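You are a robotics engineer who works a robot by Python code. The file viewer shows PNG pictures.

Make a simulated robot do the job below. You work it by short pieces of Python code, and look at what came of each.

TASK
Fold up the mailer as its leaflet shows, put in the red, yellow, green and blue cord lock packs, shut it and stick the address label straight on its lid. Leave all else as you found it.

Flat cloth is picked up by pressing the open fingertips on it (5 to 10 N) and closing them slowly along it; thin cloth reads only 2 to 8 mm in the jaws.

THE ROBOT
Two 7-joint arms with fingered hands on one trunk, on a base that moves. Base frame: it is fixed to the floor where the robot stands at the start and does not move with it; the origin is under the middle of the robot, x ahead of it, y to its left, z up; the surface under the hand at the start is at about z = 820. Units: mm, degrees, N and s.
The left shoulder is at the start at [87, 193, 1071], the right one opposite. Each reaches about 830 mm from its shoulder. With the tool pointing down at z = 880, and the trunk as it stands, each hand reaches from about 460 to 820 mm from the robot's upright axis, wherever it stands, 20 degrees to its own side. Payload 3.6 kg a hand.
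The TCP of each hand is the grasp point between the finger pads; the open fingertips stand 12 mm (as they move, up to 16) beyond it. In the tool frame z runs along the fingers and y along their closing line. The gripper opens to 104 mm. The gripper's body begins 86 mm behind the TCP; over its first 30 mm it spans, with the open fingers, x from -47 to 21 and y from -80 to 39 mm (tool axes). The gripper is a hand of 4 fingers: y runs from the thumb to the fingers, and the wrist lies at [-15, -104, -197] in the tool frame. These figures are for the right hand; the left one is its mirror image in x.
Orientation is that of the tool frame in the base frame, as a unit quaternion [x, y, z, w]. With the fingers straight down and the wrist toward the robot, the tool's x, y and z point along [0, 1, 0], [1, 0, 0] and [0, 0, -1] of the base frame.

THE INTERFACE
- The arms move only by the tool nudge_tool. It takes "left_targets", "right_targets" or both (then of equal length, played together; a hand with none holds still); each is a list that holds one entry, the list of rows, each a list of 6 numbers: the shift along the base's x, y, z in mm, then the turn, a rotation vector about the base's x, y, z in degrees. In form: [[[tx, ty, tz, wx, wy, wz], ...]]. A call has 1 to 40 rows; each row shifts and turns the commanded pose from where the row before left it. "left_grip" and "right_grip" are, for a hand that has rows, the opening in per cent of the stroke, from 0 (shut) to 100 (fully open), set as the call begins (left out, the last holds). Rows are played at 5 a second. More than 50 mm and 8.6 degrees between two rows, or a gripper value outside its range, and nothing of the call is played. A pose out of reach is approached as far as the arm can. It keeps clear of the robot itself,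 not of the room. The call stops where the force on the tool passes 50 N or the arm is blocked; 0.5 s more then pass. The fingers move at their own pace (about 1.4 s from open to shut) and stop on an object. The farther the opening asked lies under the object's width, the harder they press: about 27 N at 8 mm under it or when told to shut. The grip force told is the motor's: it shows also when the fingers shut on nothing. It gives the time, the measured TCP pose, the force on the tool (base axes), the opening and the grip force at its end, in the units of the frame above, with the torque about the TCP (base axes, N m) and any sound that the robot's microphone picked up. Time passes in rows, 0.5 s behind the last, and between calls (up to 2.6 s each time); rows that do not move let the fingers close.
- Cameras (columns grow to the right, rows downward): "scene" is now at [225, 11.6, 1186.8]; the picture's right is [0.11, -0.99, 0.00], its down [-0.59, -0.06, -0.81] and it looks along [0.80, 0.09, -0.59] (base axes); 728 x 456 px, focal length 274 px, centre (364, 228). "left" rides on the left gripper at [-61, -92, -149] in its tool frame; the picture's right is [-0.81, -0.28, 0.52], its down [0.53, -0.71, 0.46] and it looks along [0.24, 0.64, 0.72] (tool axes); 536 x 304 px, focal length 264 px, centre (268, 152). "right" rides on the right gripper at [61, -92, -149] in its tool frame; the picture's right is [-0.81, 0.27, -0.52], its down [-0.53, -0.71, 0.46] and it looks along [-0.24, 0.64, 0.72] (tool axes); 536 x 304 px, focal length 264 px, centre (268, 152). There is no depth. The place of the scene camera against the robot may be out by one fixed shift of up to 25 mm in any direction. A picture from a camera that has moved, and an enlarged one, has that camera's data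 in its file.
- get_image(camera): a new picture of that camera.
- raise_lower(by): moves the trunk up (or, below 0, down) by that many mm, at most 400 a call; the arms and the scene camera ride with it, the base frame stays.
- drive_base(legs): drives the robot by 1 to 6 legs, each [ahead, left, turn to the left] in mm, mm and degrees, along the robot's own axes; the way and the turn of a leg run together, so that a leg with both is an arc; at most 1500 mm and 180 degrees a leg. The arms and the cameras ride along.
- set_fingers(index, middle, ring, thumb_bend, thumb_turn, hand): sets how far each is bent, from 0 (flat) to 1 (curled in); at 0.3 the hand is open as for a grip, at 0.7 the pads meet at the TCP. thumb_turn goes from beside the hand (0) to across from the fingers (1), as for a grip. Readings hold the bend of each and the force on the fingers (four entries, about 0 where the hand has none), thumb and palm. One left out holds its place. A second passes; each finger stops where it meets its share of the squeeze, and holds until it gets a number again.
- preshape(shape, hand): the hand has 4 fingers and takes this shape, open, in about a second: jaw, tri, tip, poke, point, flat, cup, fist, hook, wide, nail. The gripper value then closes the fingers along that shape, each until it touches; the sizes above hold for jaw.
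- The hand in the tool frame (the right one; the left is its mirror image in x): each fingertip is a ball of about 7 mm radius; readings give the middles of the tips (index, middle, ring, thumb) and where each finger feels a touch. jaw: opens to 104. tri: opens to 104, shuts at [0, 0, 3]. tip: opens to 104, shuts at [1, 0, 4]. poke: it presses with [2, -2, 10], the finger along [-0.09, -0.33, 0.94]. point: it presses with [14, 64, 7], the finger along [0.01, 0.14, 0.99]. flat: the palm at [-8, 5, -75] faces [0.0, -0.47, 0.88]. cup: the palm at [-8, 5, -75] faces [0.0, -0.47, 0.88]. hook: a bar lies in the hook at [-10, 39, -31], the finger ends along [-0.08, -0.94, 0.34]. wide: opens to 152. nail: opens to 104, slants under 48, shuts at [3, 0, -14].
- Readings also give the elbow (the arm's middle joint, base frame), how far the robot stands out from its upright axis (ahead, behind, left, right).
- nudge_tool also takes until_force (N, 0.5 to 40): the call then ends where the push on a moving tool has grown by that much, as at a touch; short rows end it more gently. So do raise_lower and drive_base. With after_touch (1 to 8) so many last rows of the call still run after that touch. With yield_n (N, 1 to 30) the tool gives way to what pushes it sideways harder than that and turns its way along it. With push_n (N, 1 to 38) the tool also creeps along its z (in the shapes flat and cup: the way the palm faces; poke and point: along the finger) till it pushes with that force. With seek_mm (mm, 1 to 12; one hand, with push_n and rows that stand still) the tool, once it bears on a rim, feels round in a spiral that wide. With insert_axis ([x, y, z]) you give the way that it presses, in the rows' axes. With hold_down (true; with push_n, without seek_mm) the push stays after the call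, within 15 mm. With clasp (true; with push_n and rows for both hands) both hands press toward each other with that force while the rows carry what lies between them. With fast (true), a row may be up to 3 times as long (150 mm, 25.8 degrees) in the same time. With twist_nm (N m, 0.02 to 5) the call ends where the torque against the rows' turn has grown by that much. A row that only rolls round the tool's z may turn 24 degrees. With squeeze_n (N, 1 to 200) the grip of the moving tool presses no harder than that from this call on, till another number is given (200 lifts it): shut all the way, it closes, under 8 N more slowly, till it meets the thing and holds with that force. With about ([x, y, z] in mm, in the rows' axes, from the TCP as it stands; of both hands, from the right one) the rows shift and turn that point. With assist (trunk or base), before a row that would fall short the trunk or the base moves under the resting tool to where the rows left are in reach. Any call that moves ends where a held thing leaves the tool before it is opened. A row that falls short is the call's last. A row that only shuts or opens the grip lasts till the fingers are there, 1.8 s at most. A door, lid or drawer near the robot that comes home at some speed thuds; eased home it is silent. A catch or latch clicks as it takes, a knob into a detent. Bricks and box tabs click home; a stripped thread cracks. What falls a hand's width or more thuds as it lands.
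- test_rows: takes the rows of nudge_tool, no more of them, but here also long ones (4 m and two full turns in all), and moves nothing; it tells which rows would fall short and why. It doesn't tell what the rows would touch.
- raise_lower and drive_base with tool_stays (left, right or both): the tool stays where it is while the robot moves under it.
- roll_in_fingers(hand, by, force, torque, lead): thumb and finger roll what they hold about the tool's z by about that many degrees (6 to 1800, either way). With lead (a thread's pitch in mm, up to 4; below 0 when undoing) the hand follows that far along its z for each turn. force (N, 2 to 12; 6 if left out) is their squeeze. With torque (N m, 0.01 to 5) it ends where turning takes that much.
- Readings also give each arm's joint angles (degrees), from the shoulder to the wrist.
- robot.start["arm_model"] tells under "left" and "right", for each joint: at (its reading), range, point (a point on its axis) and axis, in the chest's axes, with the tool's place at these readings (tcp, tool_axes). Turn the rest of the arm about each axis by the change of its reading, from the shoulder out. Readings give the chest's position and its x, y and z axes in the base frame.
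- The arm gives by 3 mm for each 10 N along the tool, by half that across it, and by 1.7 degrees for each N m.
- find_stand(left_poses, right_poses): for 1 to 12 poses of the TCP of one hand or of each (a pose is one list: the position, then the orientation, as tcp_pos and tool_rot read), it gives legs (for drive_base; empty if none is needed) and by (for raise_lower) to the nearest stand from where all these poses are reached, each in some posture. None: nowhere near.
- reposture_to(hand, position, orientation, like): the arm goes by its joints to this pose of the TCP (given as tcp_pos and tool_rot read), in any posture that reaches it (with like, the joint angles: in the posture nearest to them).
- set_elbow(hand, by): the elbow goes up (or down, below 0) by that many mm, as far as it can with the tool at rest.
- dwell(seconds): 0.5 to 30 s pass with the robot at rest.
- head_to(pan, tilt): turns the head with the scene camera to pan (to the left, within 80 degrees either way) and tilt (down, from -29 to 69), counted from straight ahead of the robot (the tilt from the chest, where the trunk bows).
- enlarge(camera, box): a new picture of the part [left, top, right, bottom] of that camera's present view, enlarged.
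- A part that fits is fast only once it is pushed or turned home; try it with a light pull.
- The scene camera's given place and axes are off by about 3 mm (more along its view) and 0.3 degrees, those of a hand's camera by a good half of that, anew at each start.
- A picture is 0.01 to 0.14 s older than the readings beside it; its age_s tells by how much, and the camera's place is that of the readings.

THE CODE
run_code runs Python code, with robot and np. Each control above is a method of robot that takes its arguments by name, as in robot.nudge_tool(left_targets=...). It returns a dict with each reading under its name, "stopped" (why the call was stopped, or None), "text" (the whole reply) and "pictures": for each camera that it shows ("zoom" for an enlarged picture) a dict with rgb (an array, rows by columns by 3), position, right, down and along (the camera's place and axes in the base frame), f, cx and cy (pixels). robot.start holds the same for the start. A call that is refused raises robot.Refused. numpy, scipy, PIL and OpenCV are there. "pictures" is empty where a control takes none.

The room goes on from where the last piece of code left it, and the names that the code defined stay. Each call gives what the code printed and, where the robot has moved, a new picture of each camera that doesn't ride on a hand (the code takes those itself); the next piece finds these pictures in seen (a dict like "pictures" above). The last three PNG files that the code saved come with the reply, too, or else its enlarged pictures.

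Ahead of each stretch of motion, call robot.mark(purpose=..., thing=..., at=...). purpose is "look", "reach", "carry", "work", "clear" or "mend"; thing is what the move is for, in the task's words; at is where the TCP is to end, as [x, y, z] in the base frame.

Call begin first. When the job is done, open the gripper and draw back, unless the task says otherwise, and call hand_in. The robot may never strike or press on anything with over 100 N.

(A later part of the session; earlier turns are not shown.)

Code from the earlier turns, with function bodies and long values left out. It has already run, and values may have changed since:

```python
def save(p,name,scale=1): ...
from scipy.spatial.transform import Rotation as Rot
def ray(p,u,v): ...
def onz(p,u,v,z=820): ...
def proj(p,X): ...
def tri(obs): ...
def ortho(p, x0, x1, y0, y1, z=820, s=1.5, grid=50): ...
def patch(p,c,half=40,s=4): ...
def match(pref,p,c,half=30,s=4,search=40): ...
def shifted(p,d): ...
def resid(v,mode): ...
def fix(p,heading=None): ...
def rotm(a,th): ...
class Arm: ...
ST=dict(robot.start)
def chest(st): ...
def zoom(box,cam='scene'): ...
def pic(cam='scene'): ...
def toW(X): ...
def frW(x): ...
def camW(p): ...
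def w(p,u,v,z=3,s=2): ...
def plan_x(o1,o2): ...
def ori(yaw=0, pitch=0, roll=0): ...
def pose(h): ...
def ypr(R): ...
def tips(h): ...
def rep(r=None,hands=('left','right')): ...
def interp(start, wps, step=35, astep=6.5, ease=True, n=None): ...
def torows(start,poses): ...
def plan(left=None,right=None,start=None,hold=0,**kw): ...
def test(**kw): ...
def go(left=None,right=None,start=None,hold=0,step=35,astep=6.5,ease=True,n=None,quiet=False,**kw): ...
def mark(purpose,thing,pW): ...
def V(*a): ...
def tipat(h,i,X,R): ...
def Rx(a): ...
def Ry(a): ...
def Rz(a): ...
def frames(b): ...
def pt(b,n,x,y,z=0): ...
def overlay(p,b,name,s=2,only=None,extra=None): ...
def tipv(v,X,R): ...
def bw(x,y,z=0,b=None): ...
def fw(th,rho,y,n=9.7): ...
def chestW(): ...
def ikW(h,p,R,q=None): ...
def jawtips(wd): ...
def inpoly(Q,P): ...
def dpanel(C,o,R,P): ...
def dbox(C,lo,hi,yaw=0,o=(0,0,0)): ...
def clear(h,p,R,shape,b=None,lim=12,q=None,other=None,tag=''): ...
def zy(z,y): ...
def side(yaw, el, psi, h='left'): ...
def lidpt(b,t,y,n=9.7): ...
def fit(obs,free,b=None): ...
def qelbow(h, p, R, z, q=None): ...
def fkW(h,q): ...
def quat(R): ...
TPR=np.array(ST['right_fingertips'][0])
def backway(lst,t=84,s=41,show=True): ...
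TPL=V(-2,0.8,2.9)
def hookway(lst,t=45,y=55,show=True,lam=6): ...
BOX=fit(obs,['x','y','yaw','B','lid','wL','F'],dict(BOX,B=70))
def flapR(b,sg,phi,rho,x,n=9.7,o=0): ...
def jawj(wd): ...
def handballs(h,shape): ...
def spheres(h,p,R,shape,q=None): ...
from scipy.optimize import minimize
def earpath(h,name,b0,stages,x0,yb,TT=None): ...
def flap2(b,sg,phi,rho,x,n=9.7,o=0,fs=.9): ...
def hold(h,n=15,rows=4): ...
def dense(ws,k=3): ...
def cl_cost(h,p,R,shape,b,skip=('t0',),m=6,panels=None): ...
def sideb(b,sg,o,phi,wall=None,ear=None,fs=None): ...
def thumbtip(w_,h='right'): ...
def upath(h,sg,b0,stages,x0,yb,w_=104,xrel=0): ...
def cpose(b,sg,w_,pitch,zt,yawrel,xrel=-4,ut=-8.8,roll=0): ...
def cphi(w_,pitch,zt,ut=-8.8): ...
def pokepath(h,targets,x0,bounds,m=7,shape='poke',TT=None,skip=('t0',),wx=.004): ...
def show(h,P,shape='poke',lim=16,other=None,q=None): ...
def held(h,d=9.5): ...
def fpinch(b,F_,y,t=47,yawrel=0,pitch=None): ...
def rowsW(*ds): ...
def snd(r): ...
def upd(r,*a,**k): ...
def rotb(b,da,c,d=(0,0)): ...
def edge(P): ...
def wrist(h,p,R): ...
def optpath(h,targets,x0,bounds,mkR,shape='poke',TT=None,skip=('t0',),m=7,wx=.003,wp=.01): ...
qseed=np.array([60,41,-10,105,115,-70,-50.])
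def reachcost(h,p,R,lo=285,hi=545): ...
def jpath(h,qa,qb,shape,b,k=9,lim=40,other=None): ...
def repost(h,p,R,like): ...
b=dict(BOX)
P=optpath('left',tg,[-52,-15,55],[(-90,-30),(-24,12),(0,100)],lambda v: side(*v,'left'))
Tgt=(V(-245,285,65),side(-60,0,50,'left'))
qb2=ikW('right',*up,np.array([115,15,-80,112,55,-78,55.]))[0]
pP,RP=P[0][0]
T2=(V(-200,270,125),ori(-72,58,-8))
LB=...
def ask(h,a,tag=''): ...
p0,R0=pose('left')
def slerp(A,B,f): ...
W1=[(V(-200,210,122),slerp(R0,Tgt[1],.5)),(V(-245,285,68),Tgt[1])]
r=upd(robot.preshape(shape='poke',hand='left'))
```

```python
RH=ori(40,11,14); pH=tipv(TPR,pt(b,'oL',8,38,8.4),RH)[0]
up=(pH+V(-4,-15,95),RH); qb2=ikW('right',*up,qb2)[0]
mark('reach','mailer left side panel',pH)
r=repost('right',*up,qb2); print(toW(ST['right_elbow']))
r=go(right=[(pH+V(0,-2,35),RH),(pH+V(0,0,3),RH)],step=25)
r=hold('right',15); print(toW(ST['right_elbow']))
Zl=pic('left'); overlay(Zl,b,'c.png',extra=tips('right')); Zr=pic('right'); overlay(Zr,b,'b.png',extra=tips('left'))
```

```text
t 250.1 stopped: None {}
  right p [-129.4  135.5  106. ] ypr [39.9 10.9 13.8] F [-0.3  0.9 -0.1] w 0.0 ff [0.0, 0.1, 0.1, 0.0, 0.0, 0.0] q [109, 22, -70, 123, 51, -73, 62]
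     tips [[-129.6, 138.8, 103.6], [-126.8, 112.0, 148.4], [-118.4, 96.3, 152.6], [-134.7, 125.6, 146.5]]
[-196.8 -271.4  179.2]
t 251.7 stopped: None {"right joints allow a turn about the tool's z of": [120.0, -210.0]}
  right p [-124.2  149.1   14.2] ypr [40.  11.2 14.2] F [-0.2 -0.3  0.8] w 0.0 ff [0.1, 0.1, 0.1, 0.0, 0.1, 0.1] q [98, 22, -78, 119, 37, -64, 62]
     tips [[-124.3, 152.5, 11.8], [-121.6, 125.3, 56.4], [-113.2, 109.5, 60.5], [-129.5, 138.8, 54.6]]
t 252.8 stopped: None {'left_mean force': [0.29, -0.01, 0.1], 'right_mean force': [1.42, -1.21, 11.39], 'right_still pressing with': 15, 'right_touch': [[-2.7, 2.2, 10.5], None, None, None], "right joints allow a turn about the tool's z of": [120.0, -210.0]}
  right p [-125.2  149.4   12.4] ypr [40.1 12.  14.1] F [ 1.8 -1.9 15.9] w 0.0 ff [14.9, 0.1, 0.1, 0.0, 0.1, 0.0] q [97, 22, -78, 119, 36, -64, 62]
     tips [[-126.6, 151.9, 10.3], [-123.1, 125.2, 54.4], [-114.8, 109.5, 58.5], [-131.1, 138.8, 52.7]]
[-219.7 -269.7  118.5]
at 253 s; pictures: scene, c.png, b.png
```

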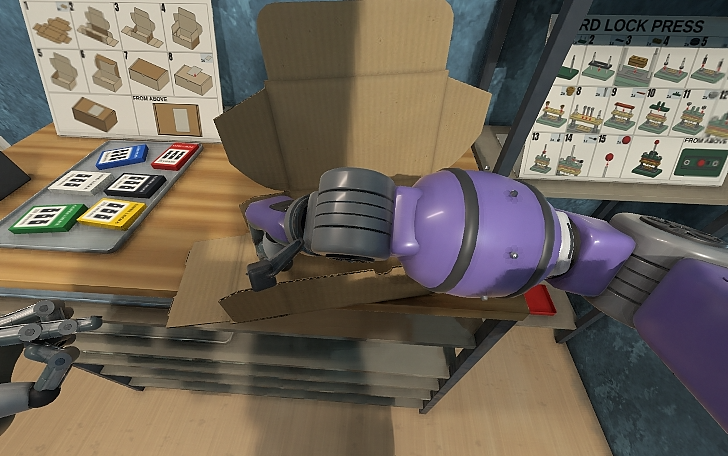

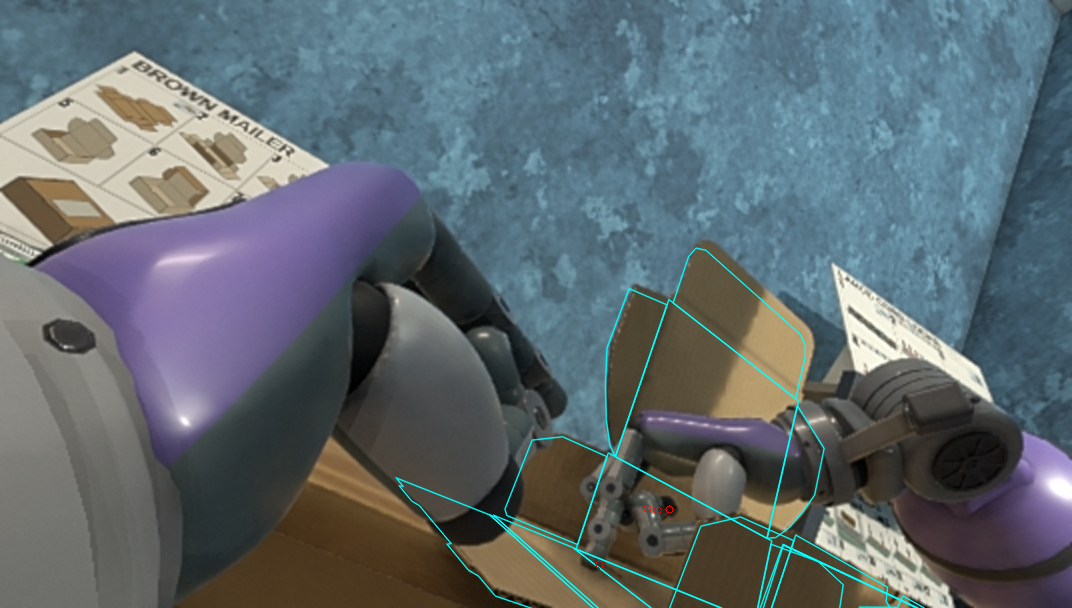

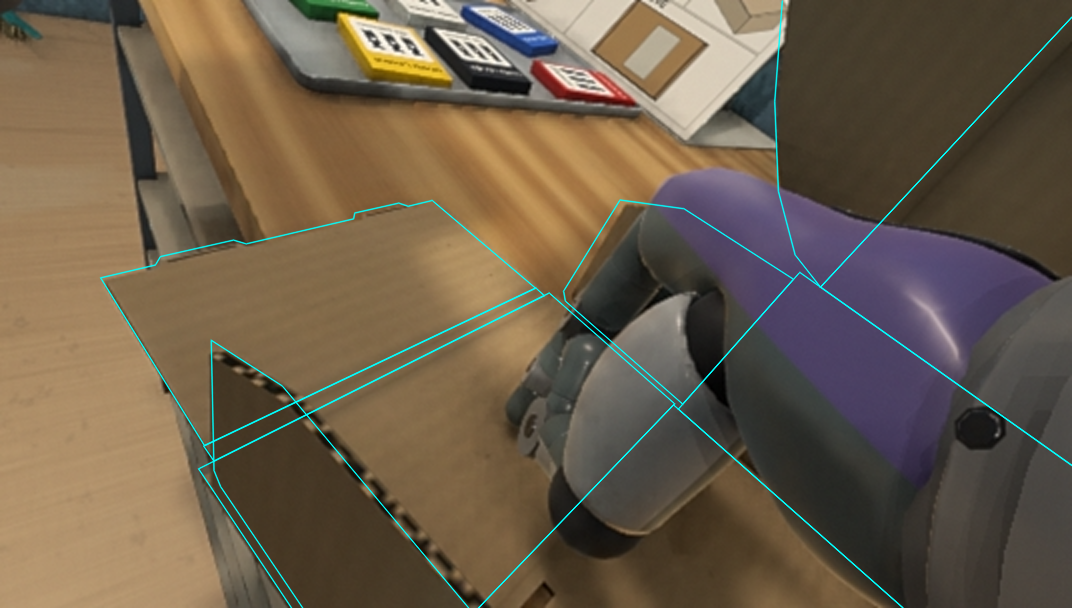

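```python
r=go(left=LB[1:],step=25,astep=6.5)
mark('work','mailer left inner flap',P[-1][0][0])
r=go(left=[x[0] for x in P[1:3]],step=10,astep=5,ease=False); print(r.get('left_touch')); rep(None,['right'])
Zl=pic('left'); overlay(Zl,P[2][1],'c.png',extra=tips('left')); Zr=pic('right'); overlay(Zr,P[2][1],'b.png',extra=tips('left'))
```

```text
t 255.8 stopped: None {'right_still pressing with': 15, 'right_touch': [[-3.1, 3.3, 9.9], None, None, None], "left joints allow a turn about the tool's z of": [0.0, -210.0]}
  left p [-203.1  241.5  -18.1] ypr [-143.6 -179.   -66. ] F [ 1.2 -0.1  0.6] w 0.1 ff [0.0, 0.0, 0.1, 0.0, 0.0, 0.0] q [-2, -2, 22, 111, 144, -47, -26]
     tips [[-201.1, 241.0, -14.6], [-229.2, 269.9, -45.7], [-233.1, 268.4, -63.1], [-229.6, 271.1, -29.0]]
t 257.4 stopped: None {'left_touch': [[-5.6, 0.9, 9.6], None, None, None], 'right_still pressing with': 15, 'right_touch': [[-2.9, 3.3, 10.1], None, None, None], "left joints allow a turn about the tool's z of": [0.0, -210.0]}
  left p [-196.9  236.5   30.8] ypr [-108.2  153.3  -68.5] F [-1.8  2.2 -1.9] w 0.1 ff [2.2, 0.0, 0.0, 0.0, 0.0, 0.0] q [-6, -2, 19, 123, 151, -35, -43]
     tips [[-197.8, 234.1, 33.7], [-225.9, 264.9, 6.1], [-228.5, 265.9, -11.5], [-227.4, 262.9, 22.7]]
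[[-5.6, 0.9, 9.6], None, None, None]
  right p [-125.7  149.2   12.3] ypr [40.1 12.  14.1] F [ 1.3 -3.5 13.7] w 0.0 ff [14.9, 0.0, 0.0, 0.0, 0.0, 0.0] q [97, 22, -78, 120, 36, -64, 62]
     tips [[-125.8, 152.1, 10.5], [-123.6, 125.0, 54.3], [-115.3, 109.3, 58.4], [-131.5, 138.6, 52.6]]
at 257 s; pictures: scene, c.png, b.png
```

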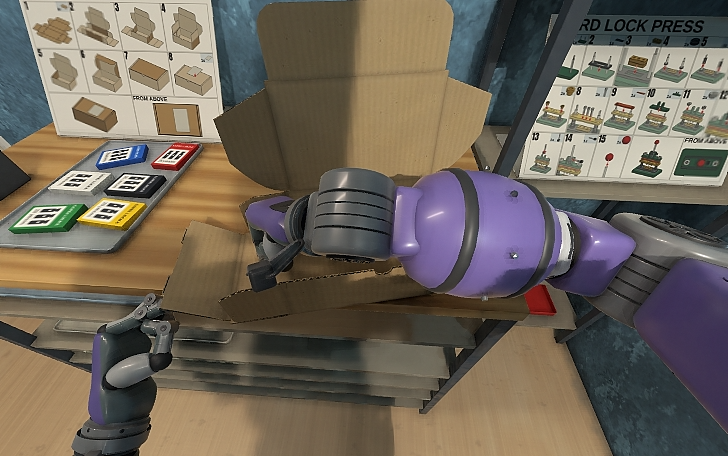

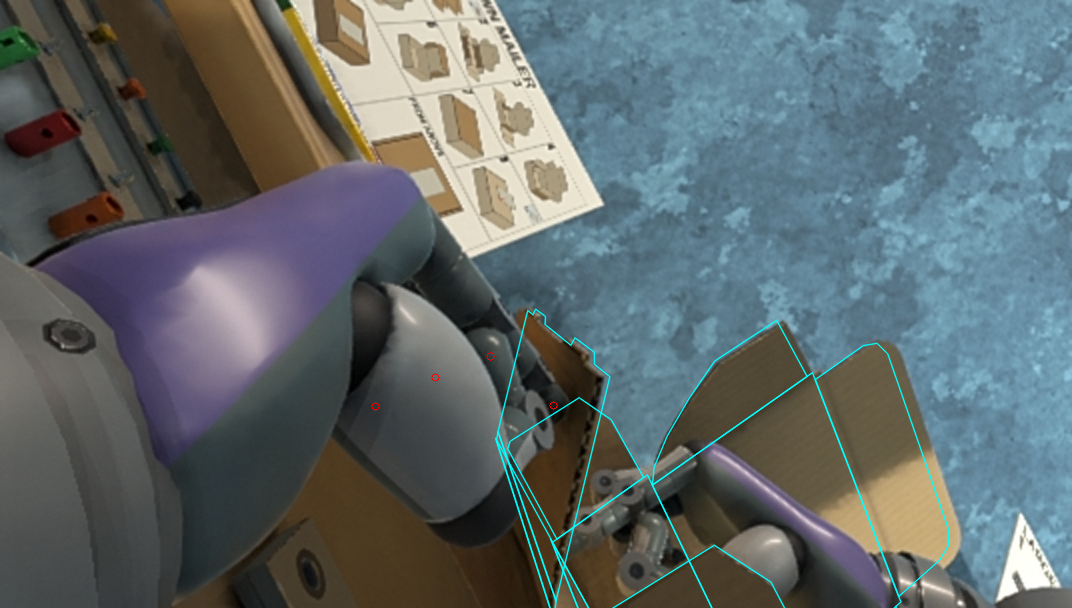

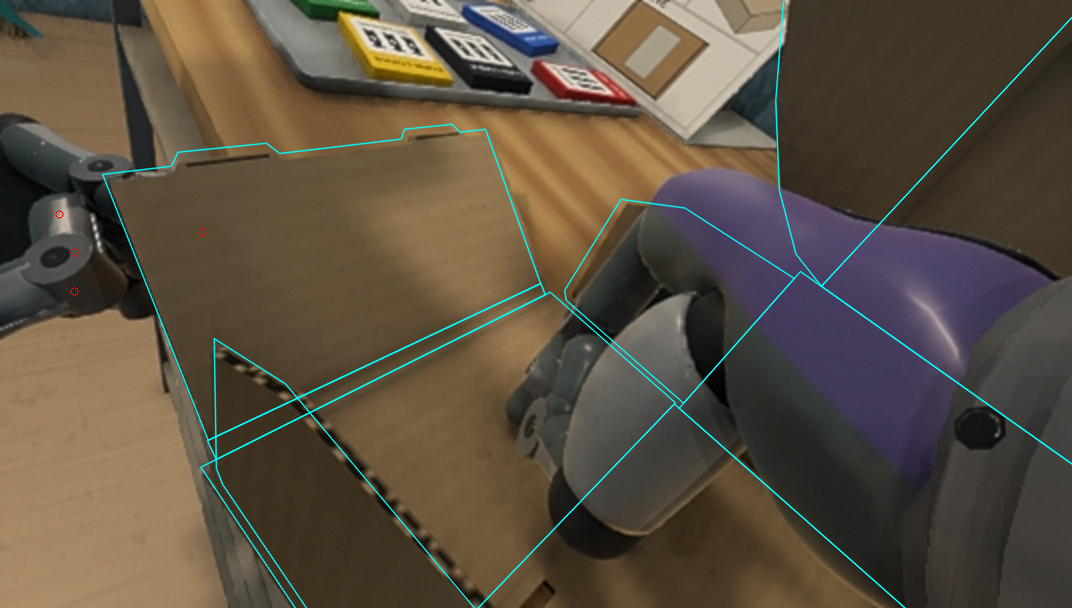

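```python
X,bb=flap2(b,1,88,56,-33,8.8); mid=tipv(TPL,X,slerp(P[3][0][1],P[4][0][1],.5))
r=go(left=[P[3][0],mid,P[4][0]],step=11,astep=5,ease=False); print(r.get('left_touch')); rep(None,['right'])
Zl=pic('left'); overlay(Zl,P[4][1],'c.png',extra=tips('left')); Zr=pic('right'); overlay(Zr,P[4][1],'b.png',extra=tips('left'))
```

```text
t 259.2 stopped: None {'left_touch': [[-0.3, -0.2, 8.8], None, None, None], 'right_still pressing with': 15, 'right_touch': [[-3.3, 2.7, 9.6], None, None, None], "left joints allow a turn about the tool's z of": [10.0, -40.0]}
  left p [-168.6  180.    60.6] ypr [-83.9 123.4 -67. ] F [-0.8  1.8  0.4] w 0.1 ff [1.7, 0.1, 0.0, 0.0, 0.0, 0.0] q [-1, 4, 10, 128, 144, -26, -49]
     tips [[-164.8, 178.8, 63.7], [-194.8, 214.4, 40.7], [-196.4, 218.8, 23.5], [-197.2, 209.4, 56.5]]
[[-0.3, -0.2, 8.8], None, None, None]
  right p [-125.7  149.2   12.3] ypr [40.1 12.  14.1] F [ 1.3 -2.6 15.9] w 0.0 ff [14.6, 0.1, 0.1, 0.0, 0.1, 0.0] q [97, 22, -78, 120, 36, -64, 62]
     tips [[-125.8, 152.1, 10.5], [-123.6, 125.0, 54.3], [-115.3, 109.3, 58.4], [-131.5, 138.6, 52.6]]
at 259 s; pictures: scene, c.png, b.png
```

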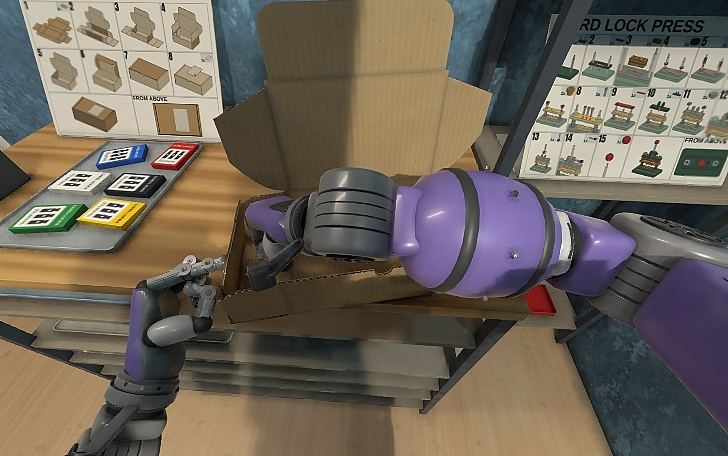

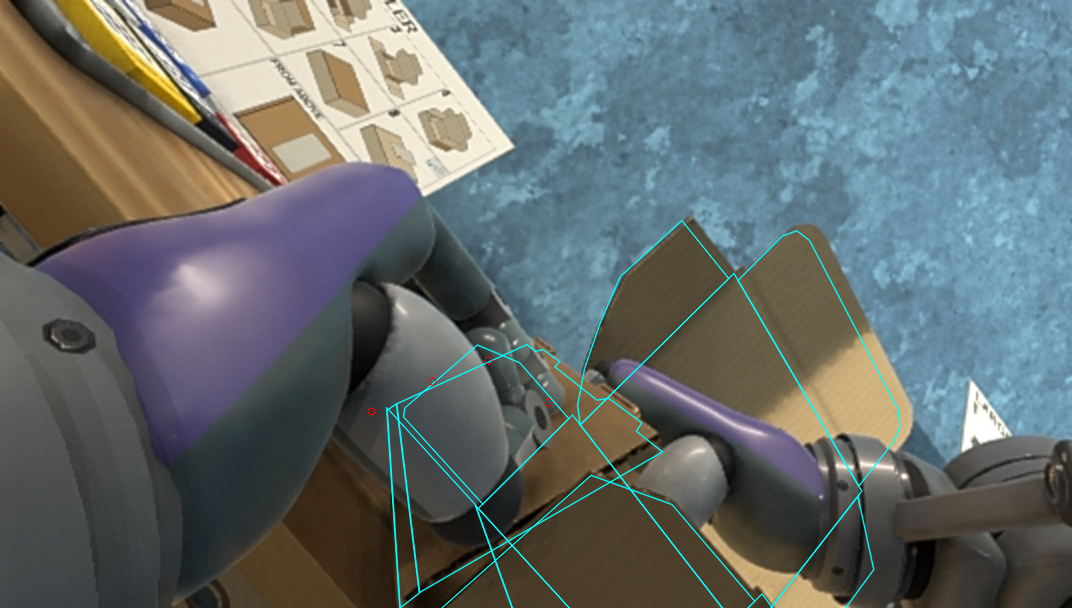

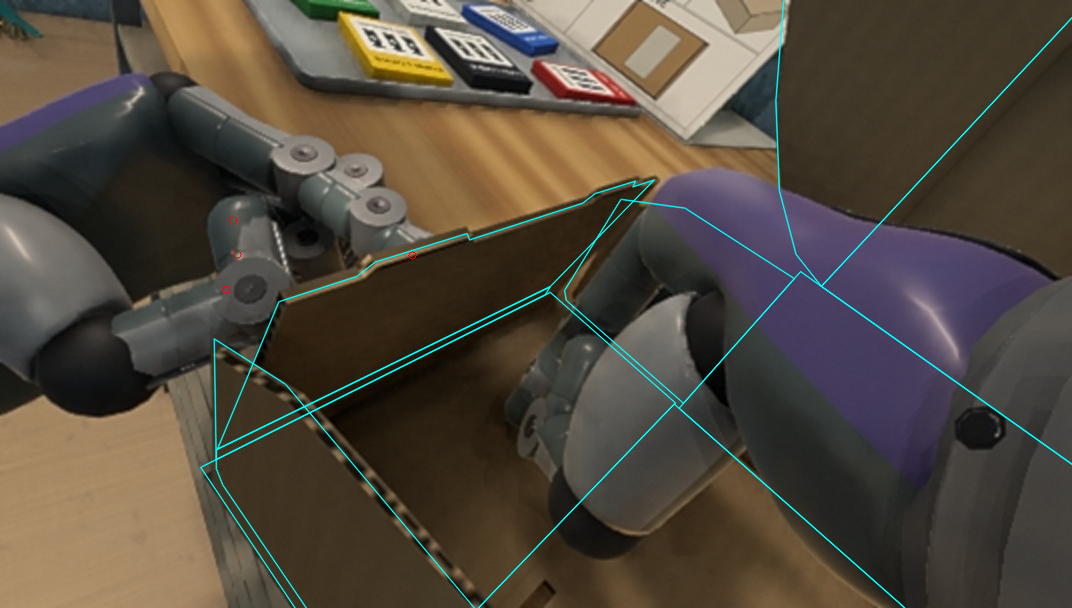

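```python
BOX.update(sL=44,iL=3); b=dict(BOX)
def earpath2(h,name,b0,stages,x0,bounds,mkR,lo=275):
    sg=1 if name[-1]=='L' else -1; sx=-1 if name[1]=='F' else 1; TT=TPR if h=='right' else TPL; out=[]; x=np.array(x0,float)
    for k,(a,wall) in enumerate(stages):
        b=dict(b0); b[name]=a; b[name[1]]=wall; xp=x.copy()
        X=lambda v: pt(b,name,sx*v[3],sg*v[4],-8.8)
        mk=lambda v: tipv(TT,X(v),mkR(v[:3]))
        def f(v):
            p,R=mk(v); return cl_cost(h,p,R,'poke',b,m=7)+reachcost(h,p,R,lo)+(.01 if k else .001)*((v[:3]-xp[:3])**2).sum()+.001*((v[:3]-np.array(x0[:3]))**2).sum()+.05*(v[3]-46)**2+.05*(v[4]-50)**2
        x=minimize(f,x,method='L-BFGS-B',bounds=bounds+[(35,58),(42,62)],options=dict(eps=.3,maxfun=500)).x
        out.append((mk(x),b,x.copy(),X(x)))
    return out
ql=np.array(ST['left_joint angles'])
st=[(0,90),(30,91),(60,90),(90,87),(115,85),(138,84)]
EFL=earpath2('left','eFL',b,st,[-55,10,60,46,50],[(-85,-20),(-15,60),(0,100)],lambda v: side(*v,'left'))
show('left',EFL,q=ql)
b2=dict(b,eFL=68,F=85)
st=[(0,82),(30,88),(60,86),(90,83),(115,82),(138,82)]
EBL=earpath2('left','eBL',b2,st,[-72,42,-22,52,58],[(-100,-35),(10,70),(-45,45)],lambda v: ori(*v))
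show('left',EBL,q=ql)
```

```text
[-34.   1.  52.  46.  50.][-219.  148.   47.] l p [-221, 150, 45] q [-16, -21, 9, 135, 135, -37, -80]  t0/eFL:0 f0/eFL:7 f2/iL:9 f1/eFL:15
[-30.   7.  44.  49.  46.][-194.  146.   50.] l p [-196, 148, 49] q [-12, -21, 8, 137, 127, -31, -85]  t0/eFL:-1 f2/iL:7 f0/eFL:13 t2/iL:14
[-25.   6.  43.  46.  48.][-171.  137.   48.] l p [-173, 139, 46] q [-9, -21, 2, 134, 135, -26, -99]  t0/eFL:-1 f2/iL:7 palm/iL:7 f0/eFL:13 t2/iL:15 th/eFL:16
[-36.  10.  39.  46.  49.][-158.  116.   50.] l p [-160, 118, 49] q [-3, -3, -1, 135, 130, -18, -90]  t0/eFL:-1 th/eFL:7 palm/iL:7 f0/eFL:10 th/F:14 t3/eFL:16
[-53.  20.  26.  48.  46.][-161.   95.   53.] l p [-162, 98, 53] q [6, 31, -5, 136, 128, -11, -76]  t0/eFL:-1 th/eFL:6 f0/eFL:7 flange/iL:7 palm/iL:7 th/F:12 t3/eFL:13
[-80.  40.  35.  49.  50.][-164.   74.   55.] l p [-164, 78, 55] q [58, 74, -51, 135, 141, -2, -54]  t0/eFL:-1 f0/eFL:6 th/eFL:7 flange/iL:7 t3/eFL:13 th/F:15
[-85.  42. -45.  46.  51.][-45. 175.  46.] l p [-42, 178, 45] q [78, 38, -30, 62, 130, -89, -40]  t0/eBL:-1 arm/tray:3 th/eBL:7 f0/eBL:7 t3/eBL:13 wrist/tray:15
[-85.  34. -42.  46.  49.][-75. 167.  48.] l p [-72, 170, 48] q [78, 41, -32, 72, 127, -89, -37]  t0/eBL:-1 th/iL:7 f0/eBL:8
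[-81.  40. -43.  46.  50.][-92. 150.  50.] l p [-90, 152, 50] q [68, 45, -27, 85, 130, -77, -34]  t0/eBL:-1 f0/eBL:7 th/iL:9 f1/wL:12 flange/iL:14 f0/wL:15
[-45.  32. -45.  47.  50.][-97. 125.  54.] l p [-97, 128, 54] q [50, 63, -27, 118, 113, -30, -5]  t0/eBL:-1 f0/eBL:6 flange/iL:7 f1/wL:7 f0/wL:7 palm/wL:8
[-35.  33. -40.  39.  51.][-93. 103.  47.] l p [-94, 106, 47] q [51, 65, -34, 128, 60, -18, 44]  t0/eBL:0 f0/eBL:5 th/eFL:6 f1/eBL:6 f1/wL:6 flange/iL:7 f1/B:13 palm/wL:13 f0/wL:14
[-35.  41. -22.  57.  56.][-82.  82.  64.] l p [-83, 86, 65] q [47, 53, -27, 135, 31, -32, 48]  t0/eBL:0 f0/eBL:6 th/eFL:7 f2/wL:7 palm/wL:7 f2/lid:15
at 259 s; pictures: none, as the robot has not moved
```

```python
st=[(0,90),(30,91),(60,90),(90,87),(115,85),(138,84)]
EFL=earpath2('left','eFL',b,st,[-76,48,25,46,50],[(-88,-62),(25,70),(-15,45)],lambda v: ori(*v),lo=285)
show('left',EFL,q=ql)
st=[(0,82),(30,88),(60,86),(90,83),(115,82),(138,82)]
EBL=earpath2('left','eBL',b2,st,[-72,32,-25,52,58],[(-86,-58),(10,45),(-38,10)],lambda v: ori(*v))
show('left',EBL,q=ql,lim=22)
```

```text
[-76.  48.  25.  46.  50.][-219.  148.   47.] l p [-219, 151, 49] q [14, 31, 21, 134, 115, -70, -85]  t0/eFL:-1 f0/eFL:7 th/eFL:9 f1/eFL:11 th/iL:12 t3/eFL:14
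[-80.  34.  22.  47.  49.][-192.  149.   48.] l p [-192, 152, 50] q [23, 44, 14, 135, 104, -66, -68]  t0/eFL:-1 f0/eFL:7 th/iL:7 f1/eFL:12
[-82.  40.  25.  46.  50.][-170.  138.   47.] l p [-169, 140, 50] q [30, 41, 8, 128, 109, -67, -78]  t0/eFL:0 f0/eFL:7 th/iL:9 f1/eFL:14
[-88.  47.  27.  46.  50.][-157.  116.   50.] l p [-156, 118, 52] q [38, 37, 1, 118, 116, -73, -87]  t0/eFL:0 f0/eFL:6 flange/iL:7
[-88.  49.  18.  47.  51.][-156.   93.   53.] l p [-155, 96, 55] q [41, 35, -4, 116, 117, -71, -79]  t0/eFL:0 f0/eFL:4 flange/iL:7
[-88.  50.  -3.  52.  48.][-166.   75.   57.] l p [-164, 78, 58] q [45, 37, -9, 115, 117, -67, -59]  t0/eFL:-1 f0/eFL:4 flange/iL:7
[-79.  21. -38.  46.  51.][-45. 175.  46.] l p [-42, 178, 47] q [89, 38, -38, 63, 119, -94, -39]  t0/eBL:-1 f0/eBL:5 th/eBL:7 t3/eBL:15
[-76.  28. -38.  46.  50.][-75. 167.  48.] l p [-72, 170, 48] q [76, 46, -32, 81, 124, -82, -34]  t0/eBL:-1 f0/eBL:6 th/iL:10 th/eBL:16
[-72.  38. -38.  46.  50.][-92. 150.  50.] l p [-90, 153, 50] q [61, 51, -25, 95, 128, -65, -34]  t0/eBL:-1 f0/eBL:6 th/iL:10 f1/wL:12 f0/wL:14 flange/iL:15 palm/wL:18 f1/eBL:21
[-58.  40. -32.  45.  58.][-105.  124.   53.] l p [-104, 127, 54] q [47, 59, -21, 116, 119, -36, -27]  t0/eBL:0 f0/eBL:5 flange/iL:7 f1/wL:7 f2/wL:13 palm/wL:13 f1/eBL:15 f0/wL:17 th/eFL:20 palm/iL:21
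[-58.  45.  -9.  44.  54.][-95. 101.  52.] l p [-95, 105, 53] q [45, 57, -22, 123, 105, -26, -37]  t0/eBL:0 f0/eBL:5 palm/wL:7 flange/iL:11 f2/wL:11 f1/eBL:13 th/eFL:15 f2/eBL:20
[-58.  45.  -2.  46.  50.][-80.  87.  52.] l p [-80, 90, 54] q [51, 55, -28, 123, 96, -24, -36]  t0/eBL:0 f0/eBL:6 palm/wL:8 f1/eBL:11 f2/wL:12 f2/lid:13 f2/eBL:14 th/eFL:16 flange/iL:17 wrist/iL:17 t2/wL:18 f2/B:20 t1/eBL:20
at 259 s; pictures: none, as the robot has not moved
```

```python
st=[(0,90),(30,91),(60,90),(90,87),(115,85),(135,84),(150,83)]
EFL=earpath2('left','eFL',b,st,[-76,48,25,46,50],[(-88,-62),(25,70),(-25,45)],lambda v: ori(*v),lo=285)
show('left',EFL,q=ql)
st=[(0,82),(30,88),(60,86),(90,83),(115,82),(135,82),(150,82)]
EBL=earpath2('left','eBL',b2,st,[-72,32,-25,52,58],[(-86,-55),(10,48),(-38,15)],lambda v: ori(*v))
show('left',EBL,q=ql,lim=18)
RF=ori(66,12,0); pF=tipv(TPR,bw(12,-18,8.4),RF)[0]
qr=np.array(ST['right_joint angles']); p0,R0=pose('right')
WR=[(p0+V(0,-10,28),ori(43,11,12)),(V(-110,60,42),ori(56,12,5)),(V(-98,-5,36),ori(64,12,1)),(pF+V(0,0,4),RF)]
q=qr
for a in WR: q=clear('right',*a,'poke',b,lim=25,q=q)
oth=spheres('right',pF,RF,'poke',q)
for E in(EFL,EBL): clear('left',*E[-1][0],'poke',None,lim=60,q=ql,other=oth)
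WL=[]
for phi,x,R in((85,-34,side(-52,-10,68,'left')),(64,-46,side(-54,-6,62,'left')),(48,-62,side(-58,0,52,'left'))):
    X,bb=flap2(b,1,phi,57,x,10); WL.append(tipv(TPL,X,R)); clear('left',*WL[-1],'poke',bb,lim=15,q=ql)
WL+=[(V(-238,215,52),slerp(WL[-1][1],EFL[0][0][1],.45)),(V(-240,180,52),slerp(WL[-1][1],EFL[0][0][1],.85)),(EFL[0][0][0]+V(-7,0,1),EFL[0][0][1])]
q=ql
for a in dense(WL[2:],2): q=clear('left',*a,'poke',b,lim=15,q=q)
test(left=WL+[e[0] for e in EFL],step=45,astep=8)
```

```text
[-76.  48.  25.  46.  50.][-219.  148.   47.] l p [-219, 151, 49] q [14, 31, 21, 134, 115, -70, -85]  t0/eFL:-1 f0/eFL:7 th/eFL:9 f1/eFL:11 th/iL:12 t3/eFL:14
[-80.  34.  22.  47.  49.][-192.  149.   48.] l p [-192, 152, 50] q [23, 44, 14, 135, 104, -66, -68]  t0/eFL:-1 f0/eFL:7 th/iL:7 f1/eFL:12
[-82.  40.  25.  46.  50.][-170.  138.   47.] l p [-169, 140, 50] q [30, 41, 8, 128, 109, -67, -78]  t0/eFL:0 f0/eFL:7 th/iL:9 f1/eFL:14
[-88.  47.  27.  46.  50.][-157.  116.   50.] l p [-156, 118, 52] q [38, 37, 1, 118, 116, -73, -87]  t0/eFL:0 f0/eFL:6 flange/iL:7
[-88.  49.  18.  47.  51.][-156.   93.   53.] l p [-155, 96, 55] q [41, 35, -4, 116, 117, -71, -79]  t0/eFL:0 f0/eFL:4 flange/iL:7
[-88.  48. -10.  51.  50.][-163.   77.   56.] l p [-161, 79, 57] q [47, 38, -12, 113, 118, -67, -52]  t0/eFL:-1 f0/eFL:6 flange/iL:7
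[-88.  45. -19.  46.  50.][-171.   66.   51.] l p [-169, 68, 52] q [49, 39, -16, 113, 116, -67, -43]  t0/eFL:-1 f0/eFL:6 flange/iL:8 wrist/iL:9
[-79.  20. -38.  46.  51.][-45. 175.  46.] l p [-42, 177, 47] q [89, 38, -39, 63, 118, -95, -38]  t0/eBL:-1 f0/eBL:5 th/eBL:7 t3/eBL:15
[-75.  27. -38.  46.  50.][-75. 167.  48.] l p [-72, 170, 48] q [76, 46, -33, 81, 123, -82, -33]  t0/eBL:-1 f0/eBL:6 th/iL:10 th/eBL:16
[-71.  38. -38.  46.  50.][-92. 150.  50.] l p [-90, 153, 50] q [61, 51, -25, 96, 128, -64, -33]  t0/eBL:-1 f0/eBL:6 th/iL:11 f1/wL:12 f0/wL:14 flange/iL:15 palm/wL:18
[-55.  40. -33.  46.  56.][-103.  124.   53.] l p [-102, 127, 54] q [46, 60, -22, 118, 118, -32, -24]  t0/eBL:0 f0/eBL:6 flange/iL:7 f1/wL:7 f2/wL:15 palm/wL:15 f1/eBL:16 f0/wL:16
[-55.  47. -15.  47.  53.][-94. 102.  55.] l p [-94, 105, 56] q [44, 58, -23, 124, 105, -21, -32]  t0/eBL:0 f0/eBL:6 flange/iL:7 f2/wL:7 palm/wL:7 th/eFL:13 f1/eBL:16
[-56.  48.  -6.  46.  52.][-83.  87.  53.] l p [-83, 91, 54] q [48, 56, -27, 123, 98, -20, -35]  t0/eBL:0 f0/eBL:6 flange/iL:7 palm/wL:7 wrist/iL:9 th/eFL:10 f2/wL:12 f1/eBL:13 f2/lid:15 f2/eBL:15
[-55.  46.  -1.  46.  50.][-72.  80.  51.] l p [-72, 83, 53] q [53, 56, -32, 123, 86, -19, -27]  t0/eBL:0 f0/eBL:6 wrist/iL:7 palm/wL:7 f2/lid:8 f1/eBL:9 f2/eBL:9 f2/wL:9 flange/iL:14 f2/B:15 t2/wL:15 th/eFL:16 t1/eBL:17 t2/eBL:17
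 r p [-126, 139, 40] q [102, 23, -76, 121, 43, -66, 58]  
 r p [-110, 60, 42] q [106, 39, -77, 123, 60, -53, 32]  
 r p [-98, -5, 36] q [107, 50, -78, 121, 76, -45, 6]  t0/base:25
 r p [-94, -24, 15] q [105, 53, -79, 119, 79, -42, -2]  t0/base:4 t0/table:5 f0/base:20 flange/sR:21 flange/iR:22 f0/table:22
 l p [-169, 68, 52] q [51, 43, -20, 113, 120, -63, -45]  arm/table:44 t0/table:44 th/table:47 wrist/table:56 t3/table:59 f0/table:59
 l p [-72, 83, 53] q [53, 56, -32, 123, 86, -19, -27]  t0/table:43 th/table:46 t3/table:58 f0/table:59
 l p [-177, 202, 60] q [-3, 6, 14, 129, 145, -28, -49]  t0/iL:0 th/iL:12
 l p [-192, 221, 51] q [-4, 8, 20, 126, 146, -35, -51]  t0/iL:0 f0/iL:13
 l p [-209, 232, 39] q [-4, 10, 24, 122, 145, -46, -56]  t0/iL:0 f0/iL:8
 l p [-224, 223, 45] q [-2, 14, 28, 121, 142, -57, -65]  t0/iL:0 f0/iL:2
 l p [-238, 215, 52] q [0, 18, 31, 123, 138, -66, -73]  
 l p [-239, 198, 52] q [3, 23, 30, 126, 132, -70, -79]  f2/iL:13
 l p [-240, 180, 52] q [6, 27, 29, 131, 125, -72, -84]  
 l p [-233, 165, 51] q [9, 29, 26, 133, 120, -71, -85]  t0/eFL:11
 l p [-226, 151, 50] q [12, 32, 22, 135, 115, -69, -85]  t0/eFL:6
every row is in reach
left fingertips at the last pose, as now bent (base frame): [[265.0, -502.0, 872.0], [291.0, -463.0, 898.0], [308.0, -457.0, 896.0], [275.0, -466.0, 899.0]]
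at 259 s; pictures: scene
```

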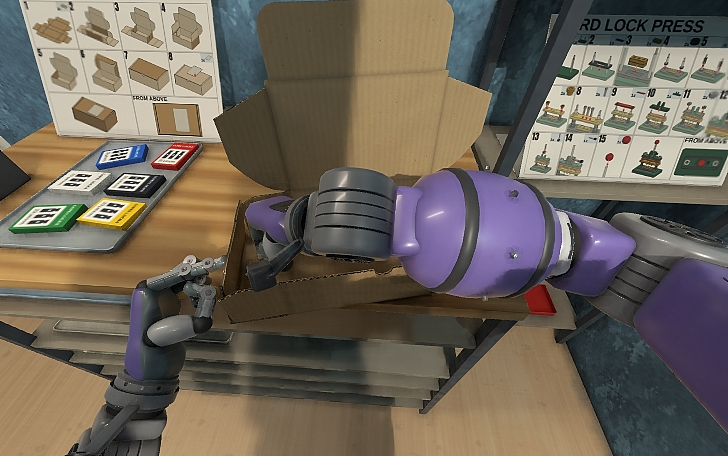

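```python
mark('reach','mailer front left ear',WL[-1][0])
r=go(left=WL,step=22,astep=7)
pF=tipv(TPR,bw(4,-8,8.4),RF)[0]
WR=[(p0+V(0,-10,28),ori(43,11,12)),(V(-112,62,42),ori(56,12,5)),(pF+V(-3,16,24),ori(64,12,1)),(pF+V(0,0,3.5),RF)]
mark('reach','mailer floor',pF)
r=go(right=WR,start=held('right'),step=35,astep=7)
r=hold('right',18)
Zl=pic('left'); overlay(Zl,b,'c.png',extra=tips('left')); Zr=pic('right'); overlay(Zr,b,'b.png',extra=tips('left'))
Zs=zoom([130,130,430,340]); overlay(Zs,b,'a.png')
```

```text
t 263.5 stopped: None {'right_still pressing with': 15, 'right_touch': [[-2.9, 3.0, 9.4], None, None, None], "left joints allow a turn about the tool's z of": [110.0, -40.0]}
  left p [-223.6  149.4   50.7] ypr [-75.6  48.6  24.9] F [ 0.2  0.5 -0.2] w 0.1 ff [0.0, 0.1, 0.0, 0.1, 0.1, 0.0] q [12, 32, 22, 135, 115, -68, -85]
     tips [[-224.4, 146.7, 48.2], [-235.9, 184.4, 80.3], [-225.5, 196.0, 89.0], [-247.1, 176.8, 70.5]]
t 265.7 stopped: None {"right joints allow a turn about the tool's z of": [150.0, -180.0]}
  right p [-104.8  -17.6   16.4] ypr [65.9 10.9  0.1] F [ 0.  -0.3 -0.8] w 0.0 ff [0.0, 0.0, 0.0, 0.0, 0.0, 0.0] q [103, 52, -77, 121, 76, -45, 2]
     tips [[-107.4, -15.2, 12.7], [-101.9, -33.3, 62.2], [-88.8, -43.1, 70.5], [-114.2, -24.9, 56.8]]
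t 266.7 stopped: None {'left_mean force': [0.27, -0.31, -0.09], 'right_mean force': [-0.37, 1.15, 10.24], 'right_still pressing with': 18, 'right_touch': [[4.5, 2.5, 10.3], None, None, None], "right joints allow a turn about the tool's z of": [150.0, -180.0]}
  right p [-104.8  -17.8   11.9] ypr [65.8 11.8 -0.1] F [-1.9  1.8 16.1] w 0.0 ff [16.9, 0.0, 0.0, 0.1, 0.0, 0.0] q [102, 52, -77, 121, 76, -44, 1]
     tips [[-106.8, -18.0, 9.2], [-102.3, -34.1, 57.6], [-89.4, -44.0, 65.8], [-114.5, -25.6, 52.1]]
at 267 s; pictures: scene, c.png, b.png, a.png
```

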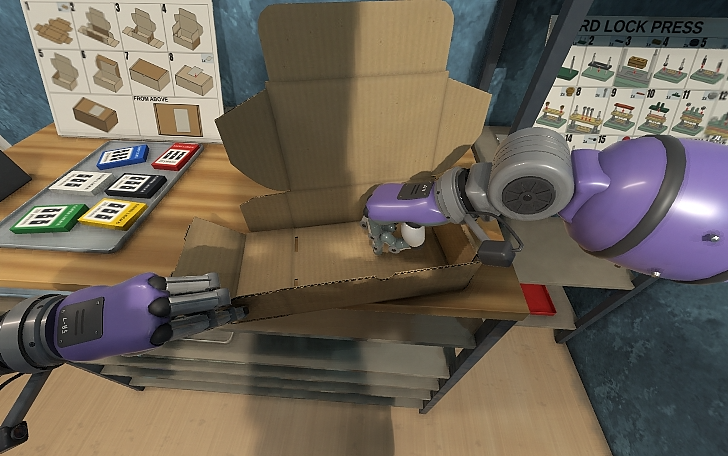

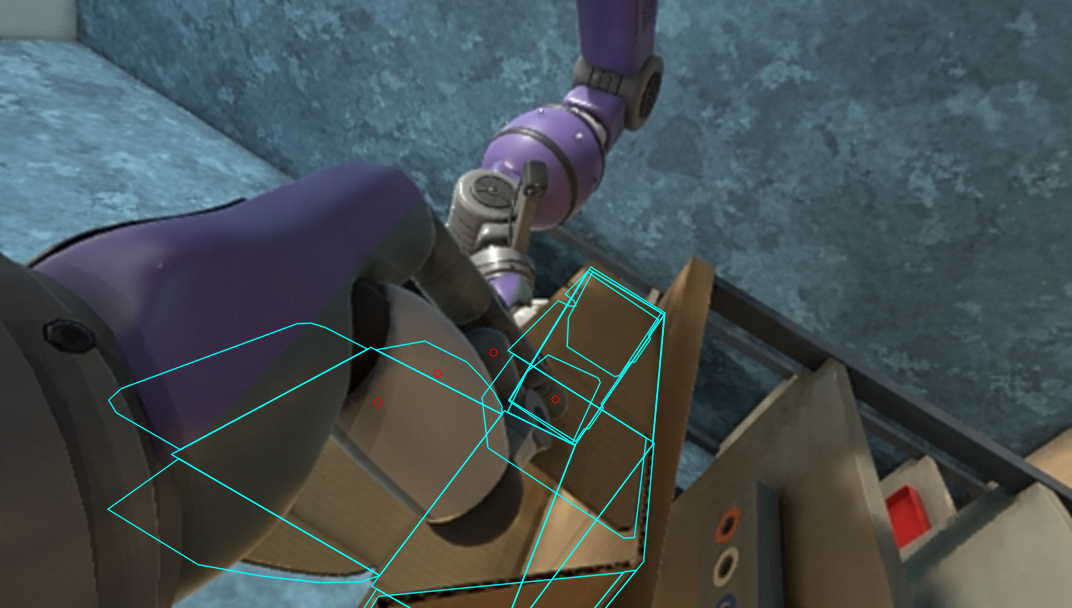

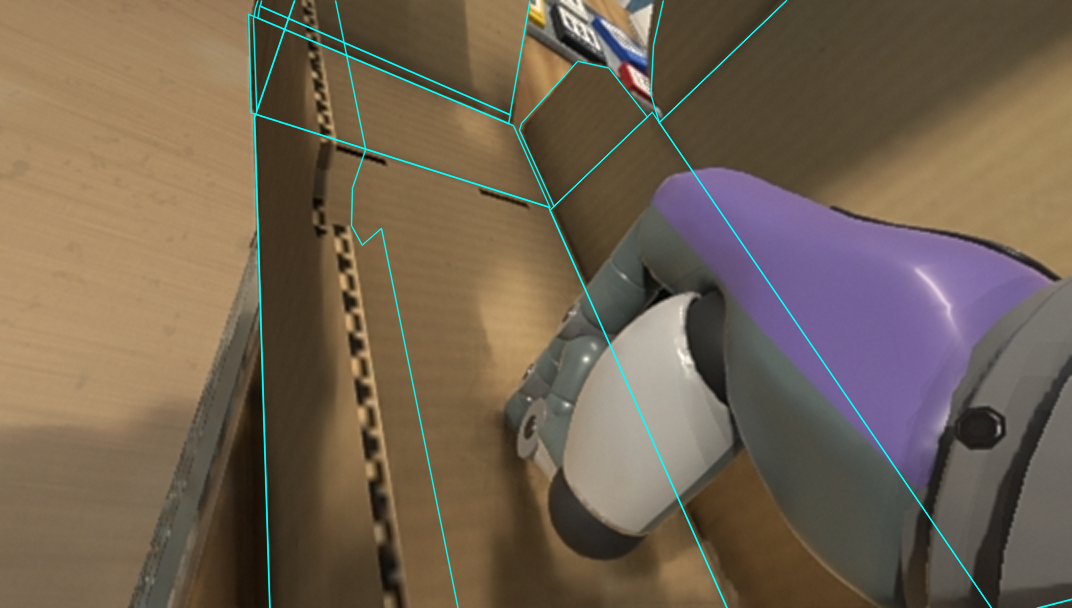

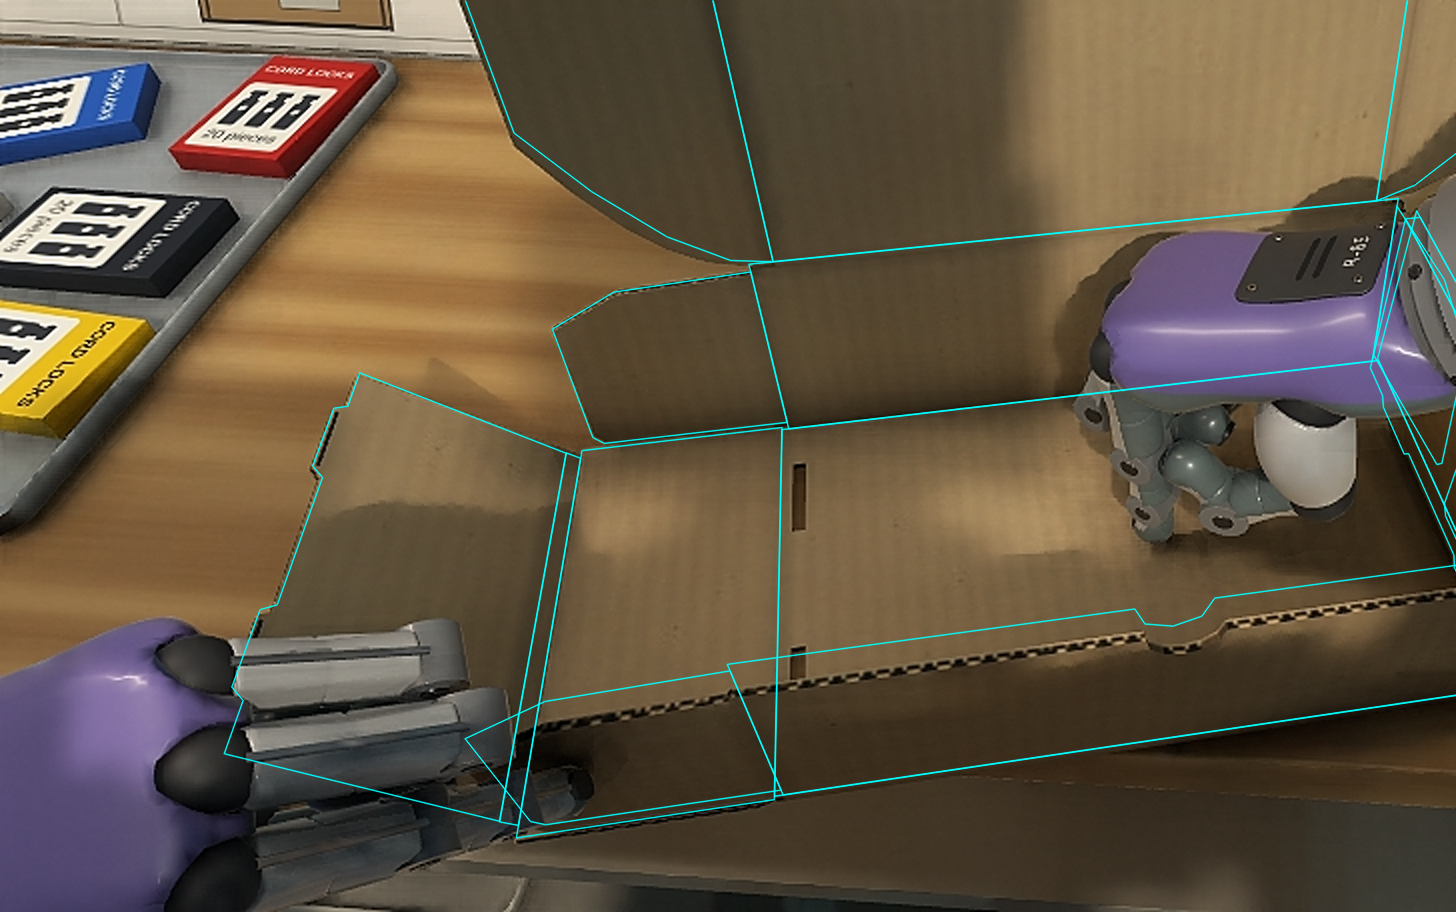

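```python
mark('work','mailer front left ear',EFL[-1][0][0])
r=go(left=[e[0] for e in EFL[1:6]],step=12,astep=5.5,ease=False); print(r.get('left_touch'))
bb=EFL[5][1]
Zs=zoom([200,180,440,330]); overlay(Zs,bb,'a.png',extra=tips('left'))
Zr=pic('right'); overlay(Zr,bb,'b.png',extra=tips('left'))
```

```text
t 270.3 stopped: None {'left_touch': [[-5.4, 5.9, 11.0], None, None, None], 'right_still pressing with': 18, 'right_touch': [[5.6, 4.7, 10.7], None, None, None], "left joints allow a turn about the tool's z of": [150.0, -180.0]}
  left p [-161.4   79.    57.2] ypr [-87.8  48.3 -10.3] F [0.7 0.6 0.2] w 0.1 ff [0.6, 0.0, 0.1, 0.0, 0.0, 0.0] q [47, 37, -11, 113, 117, -69, -52]
     tips [[-163.4, 75.1, 56.3], [-148.4, 116.4, 83.4], [-133.1, 125.6, 83.1], [-164.3, 111.2, 82.7]]
[[-5.4, 5.9, 11.0], None, None, None]
at 271 s; pictures: scene, a.png, b.png
```

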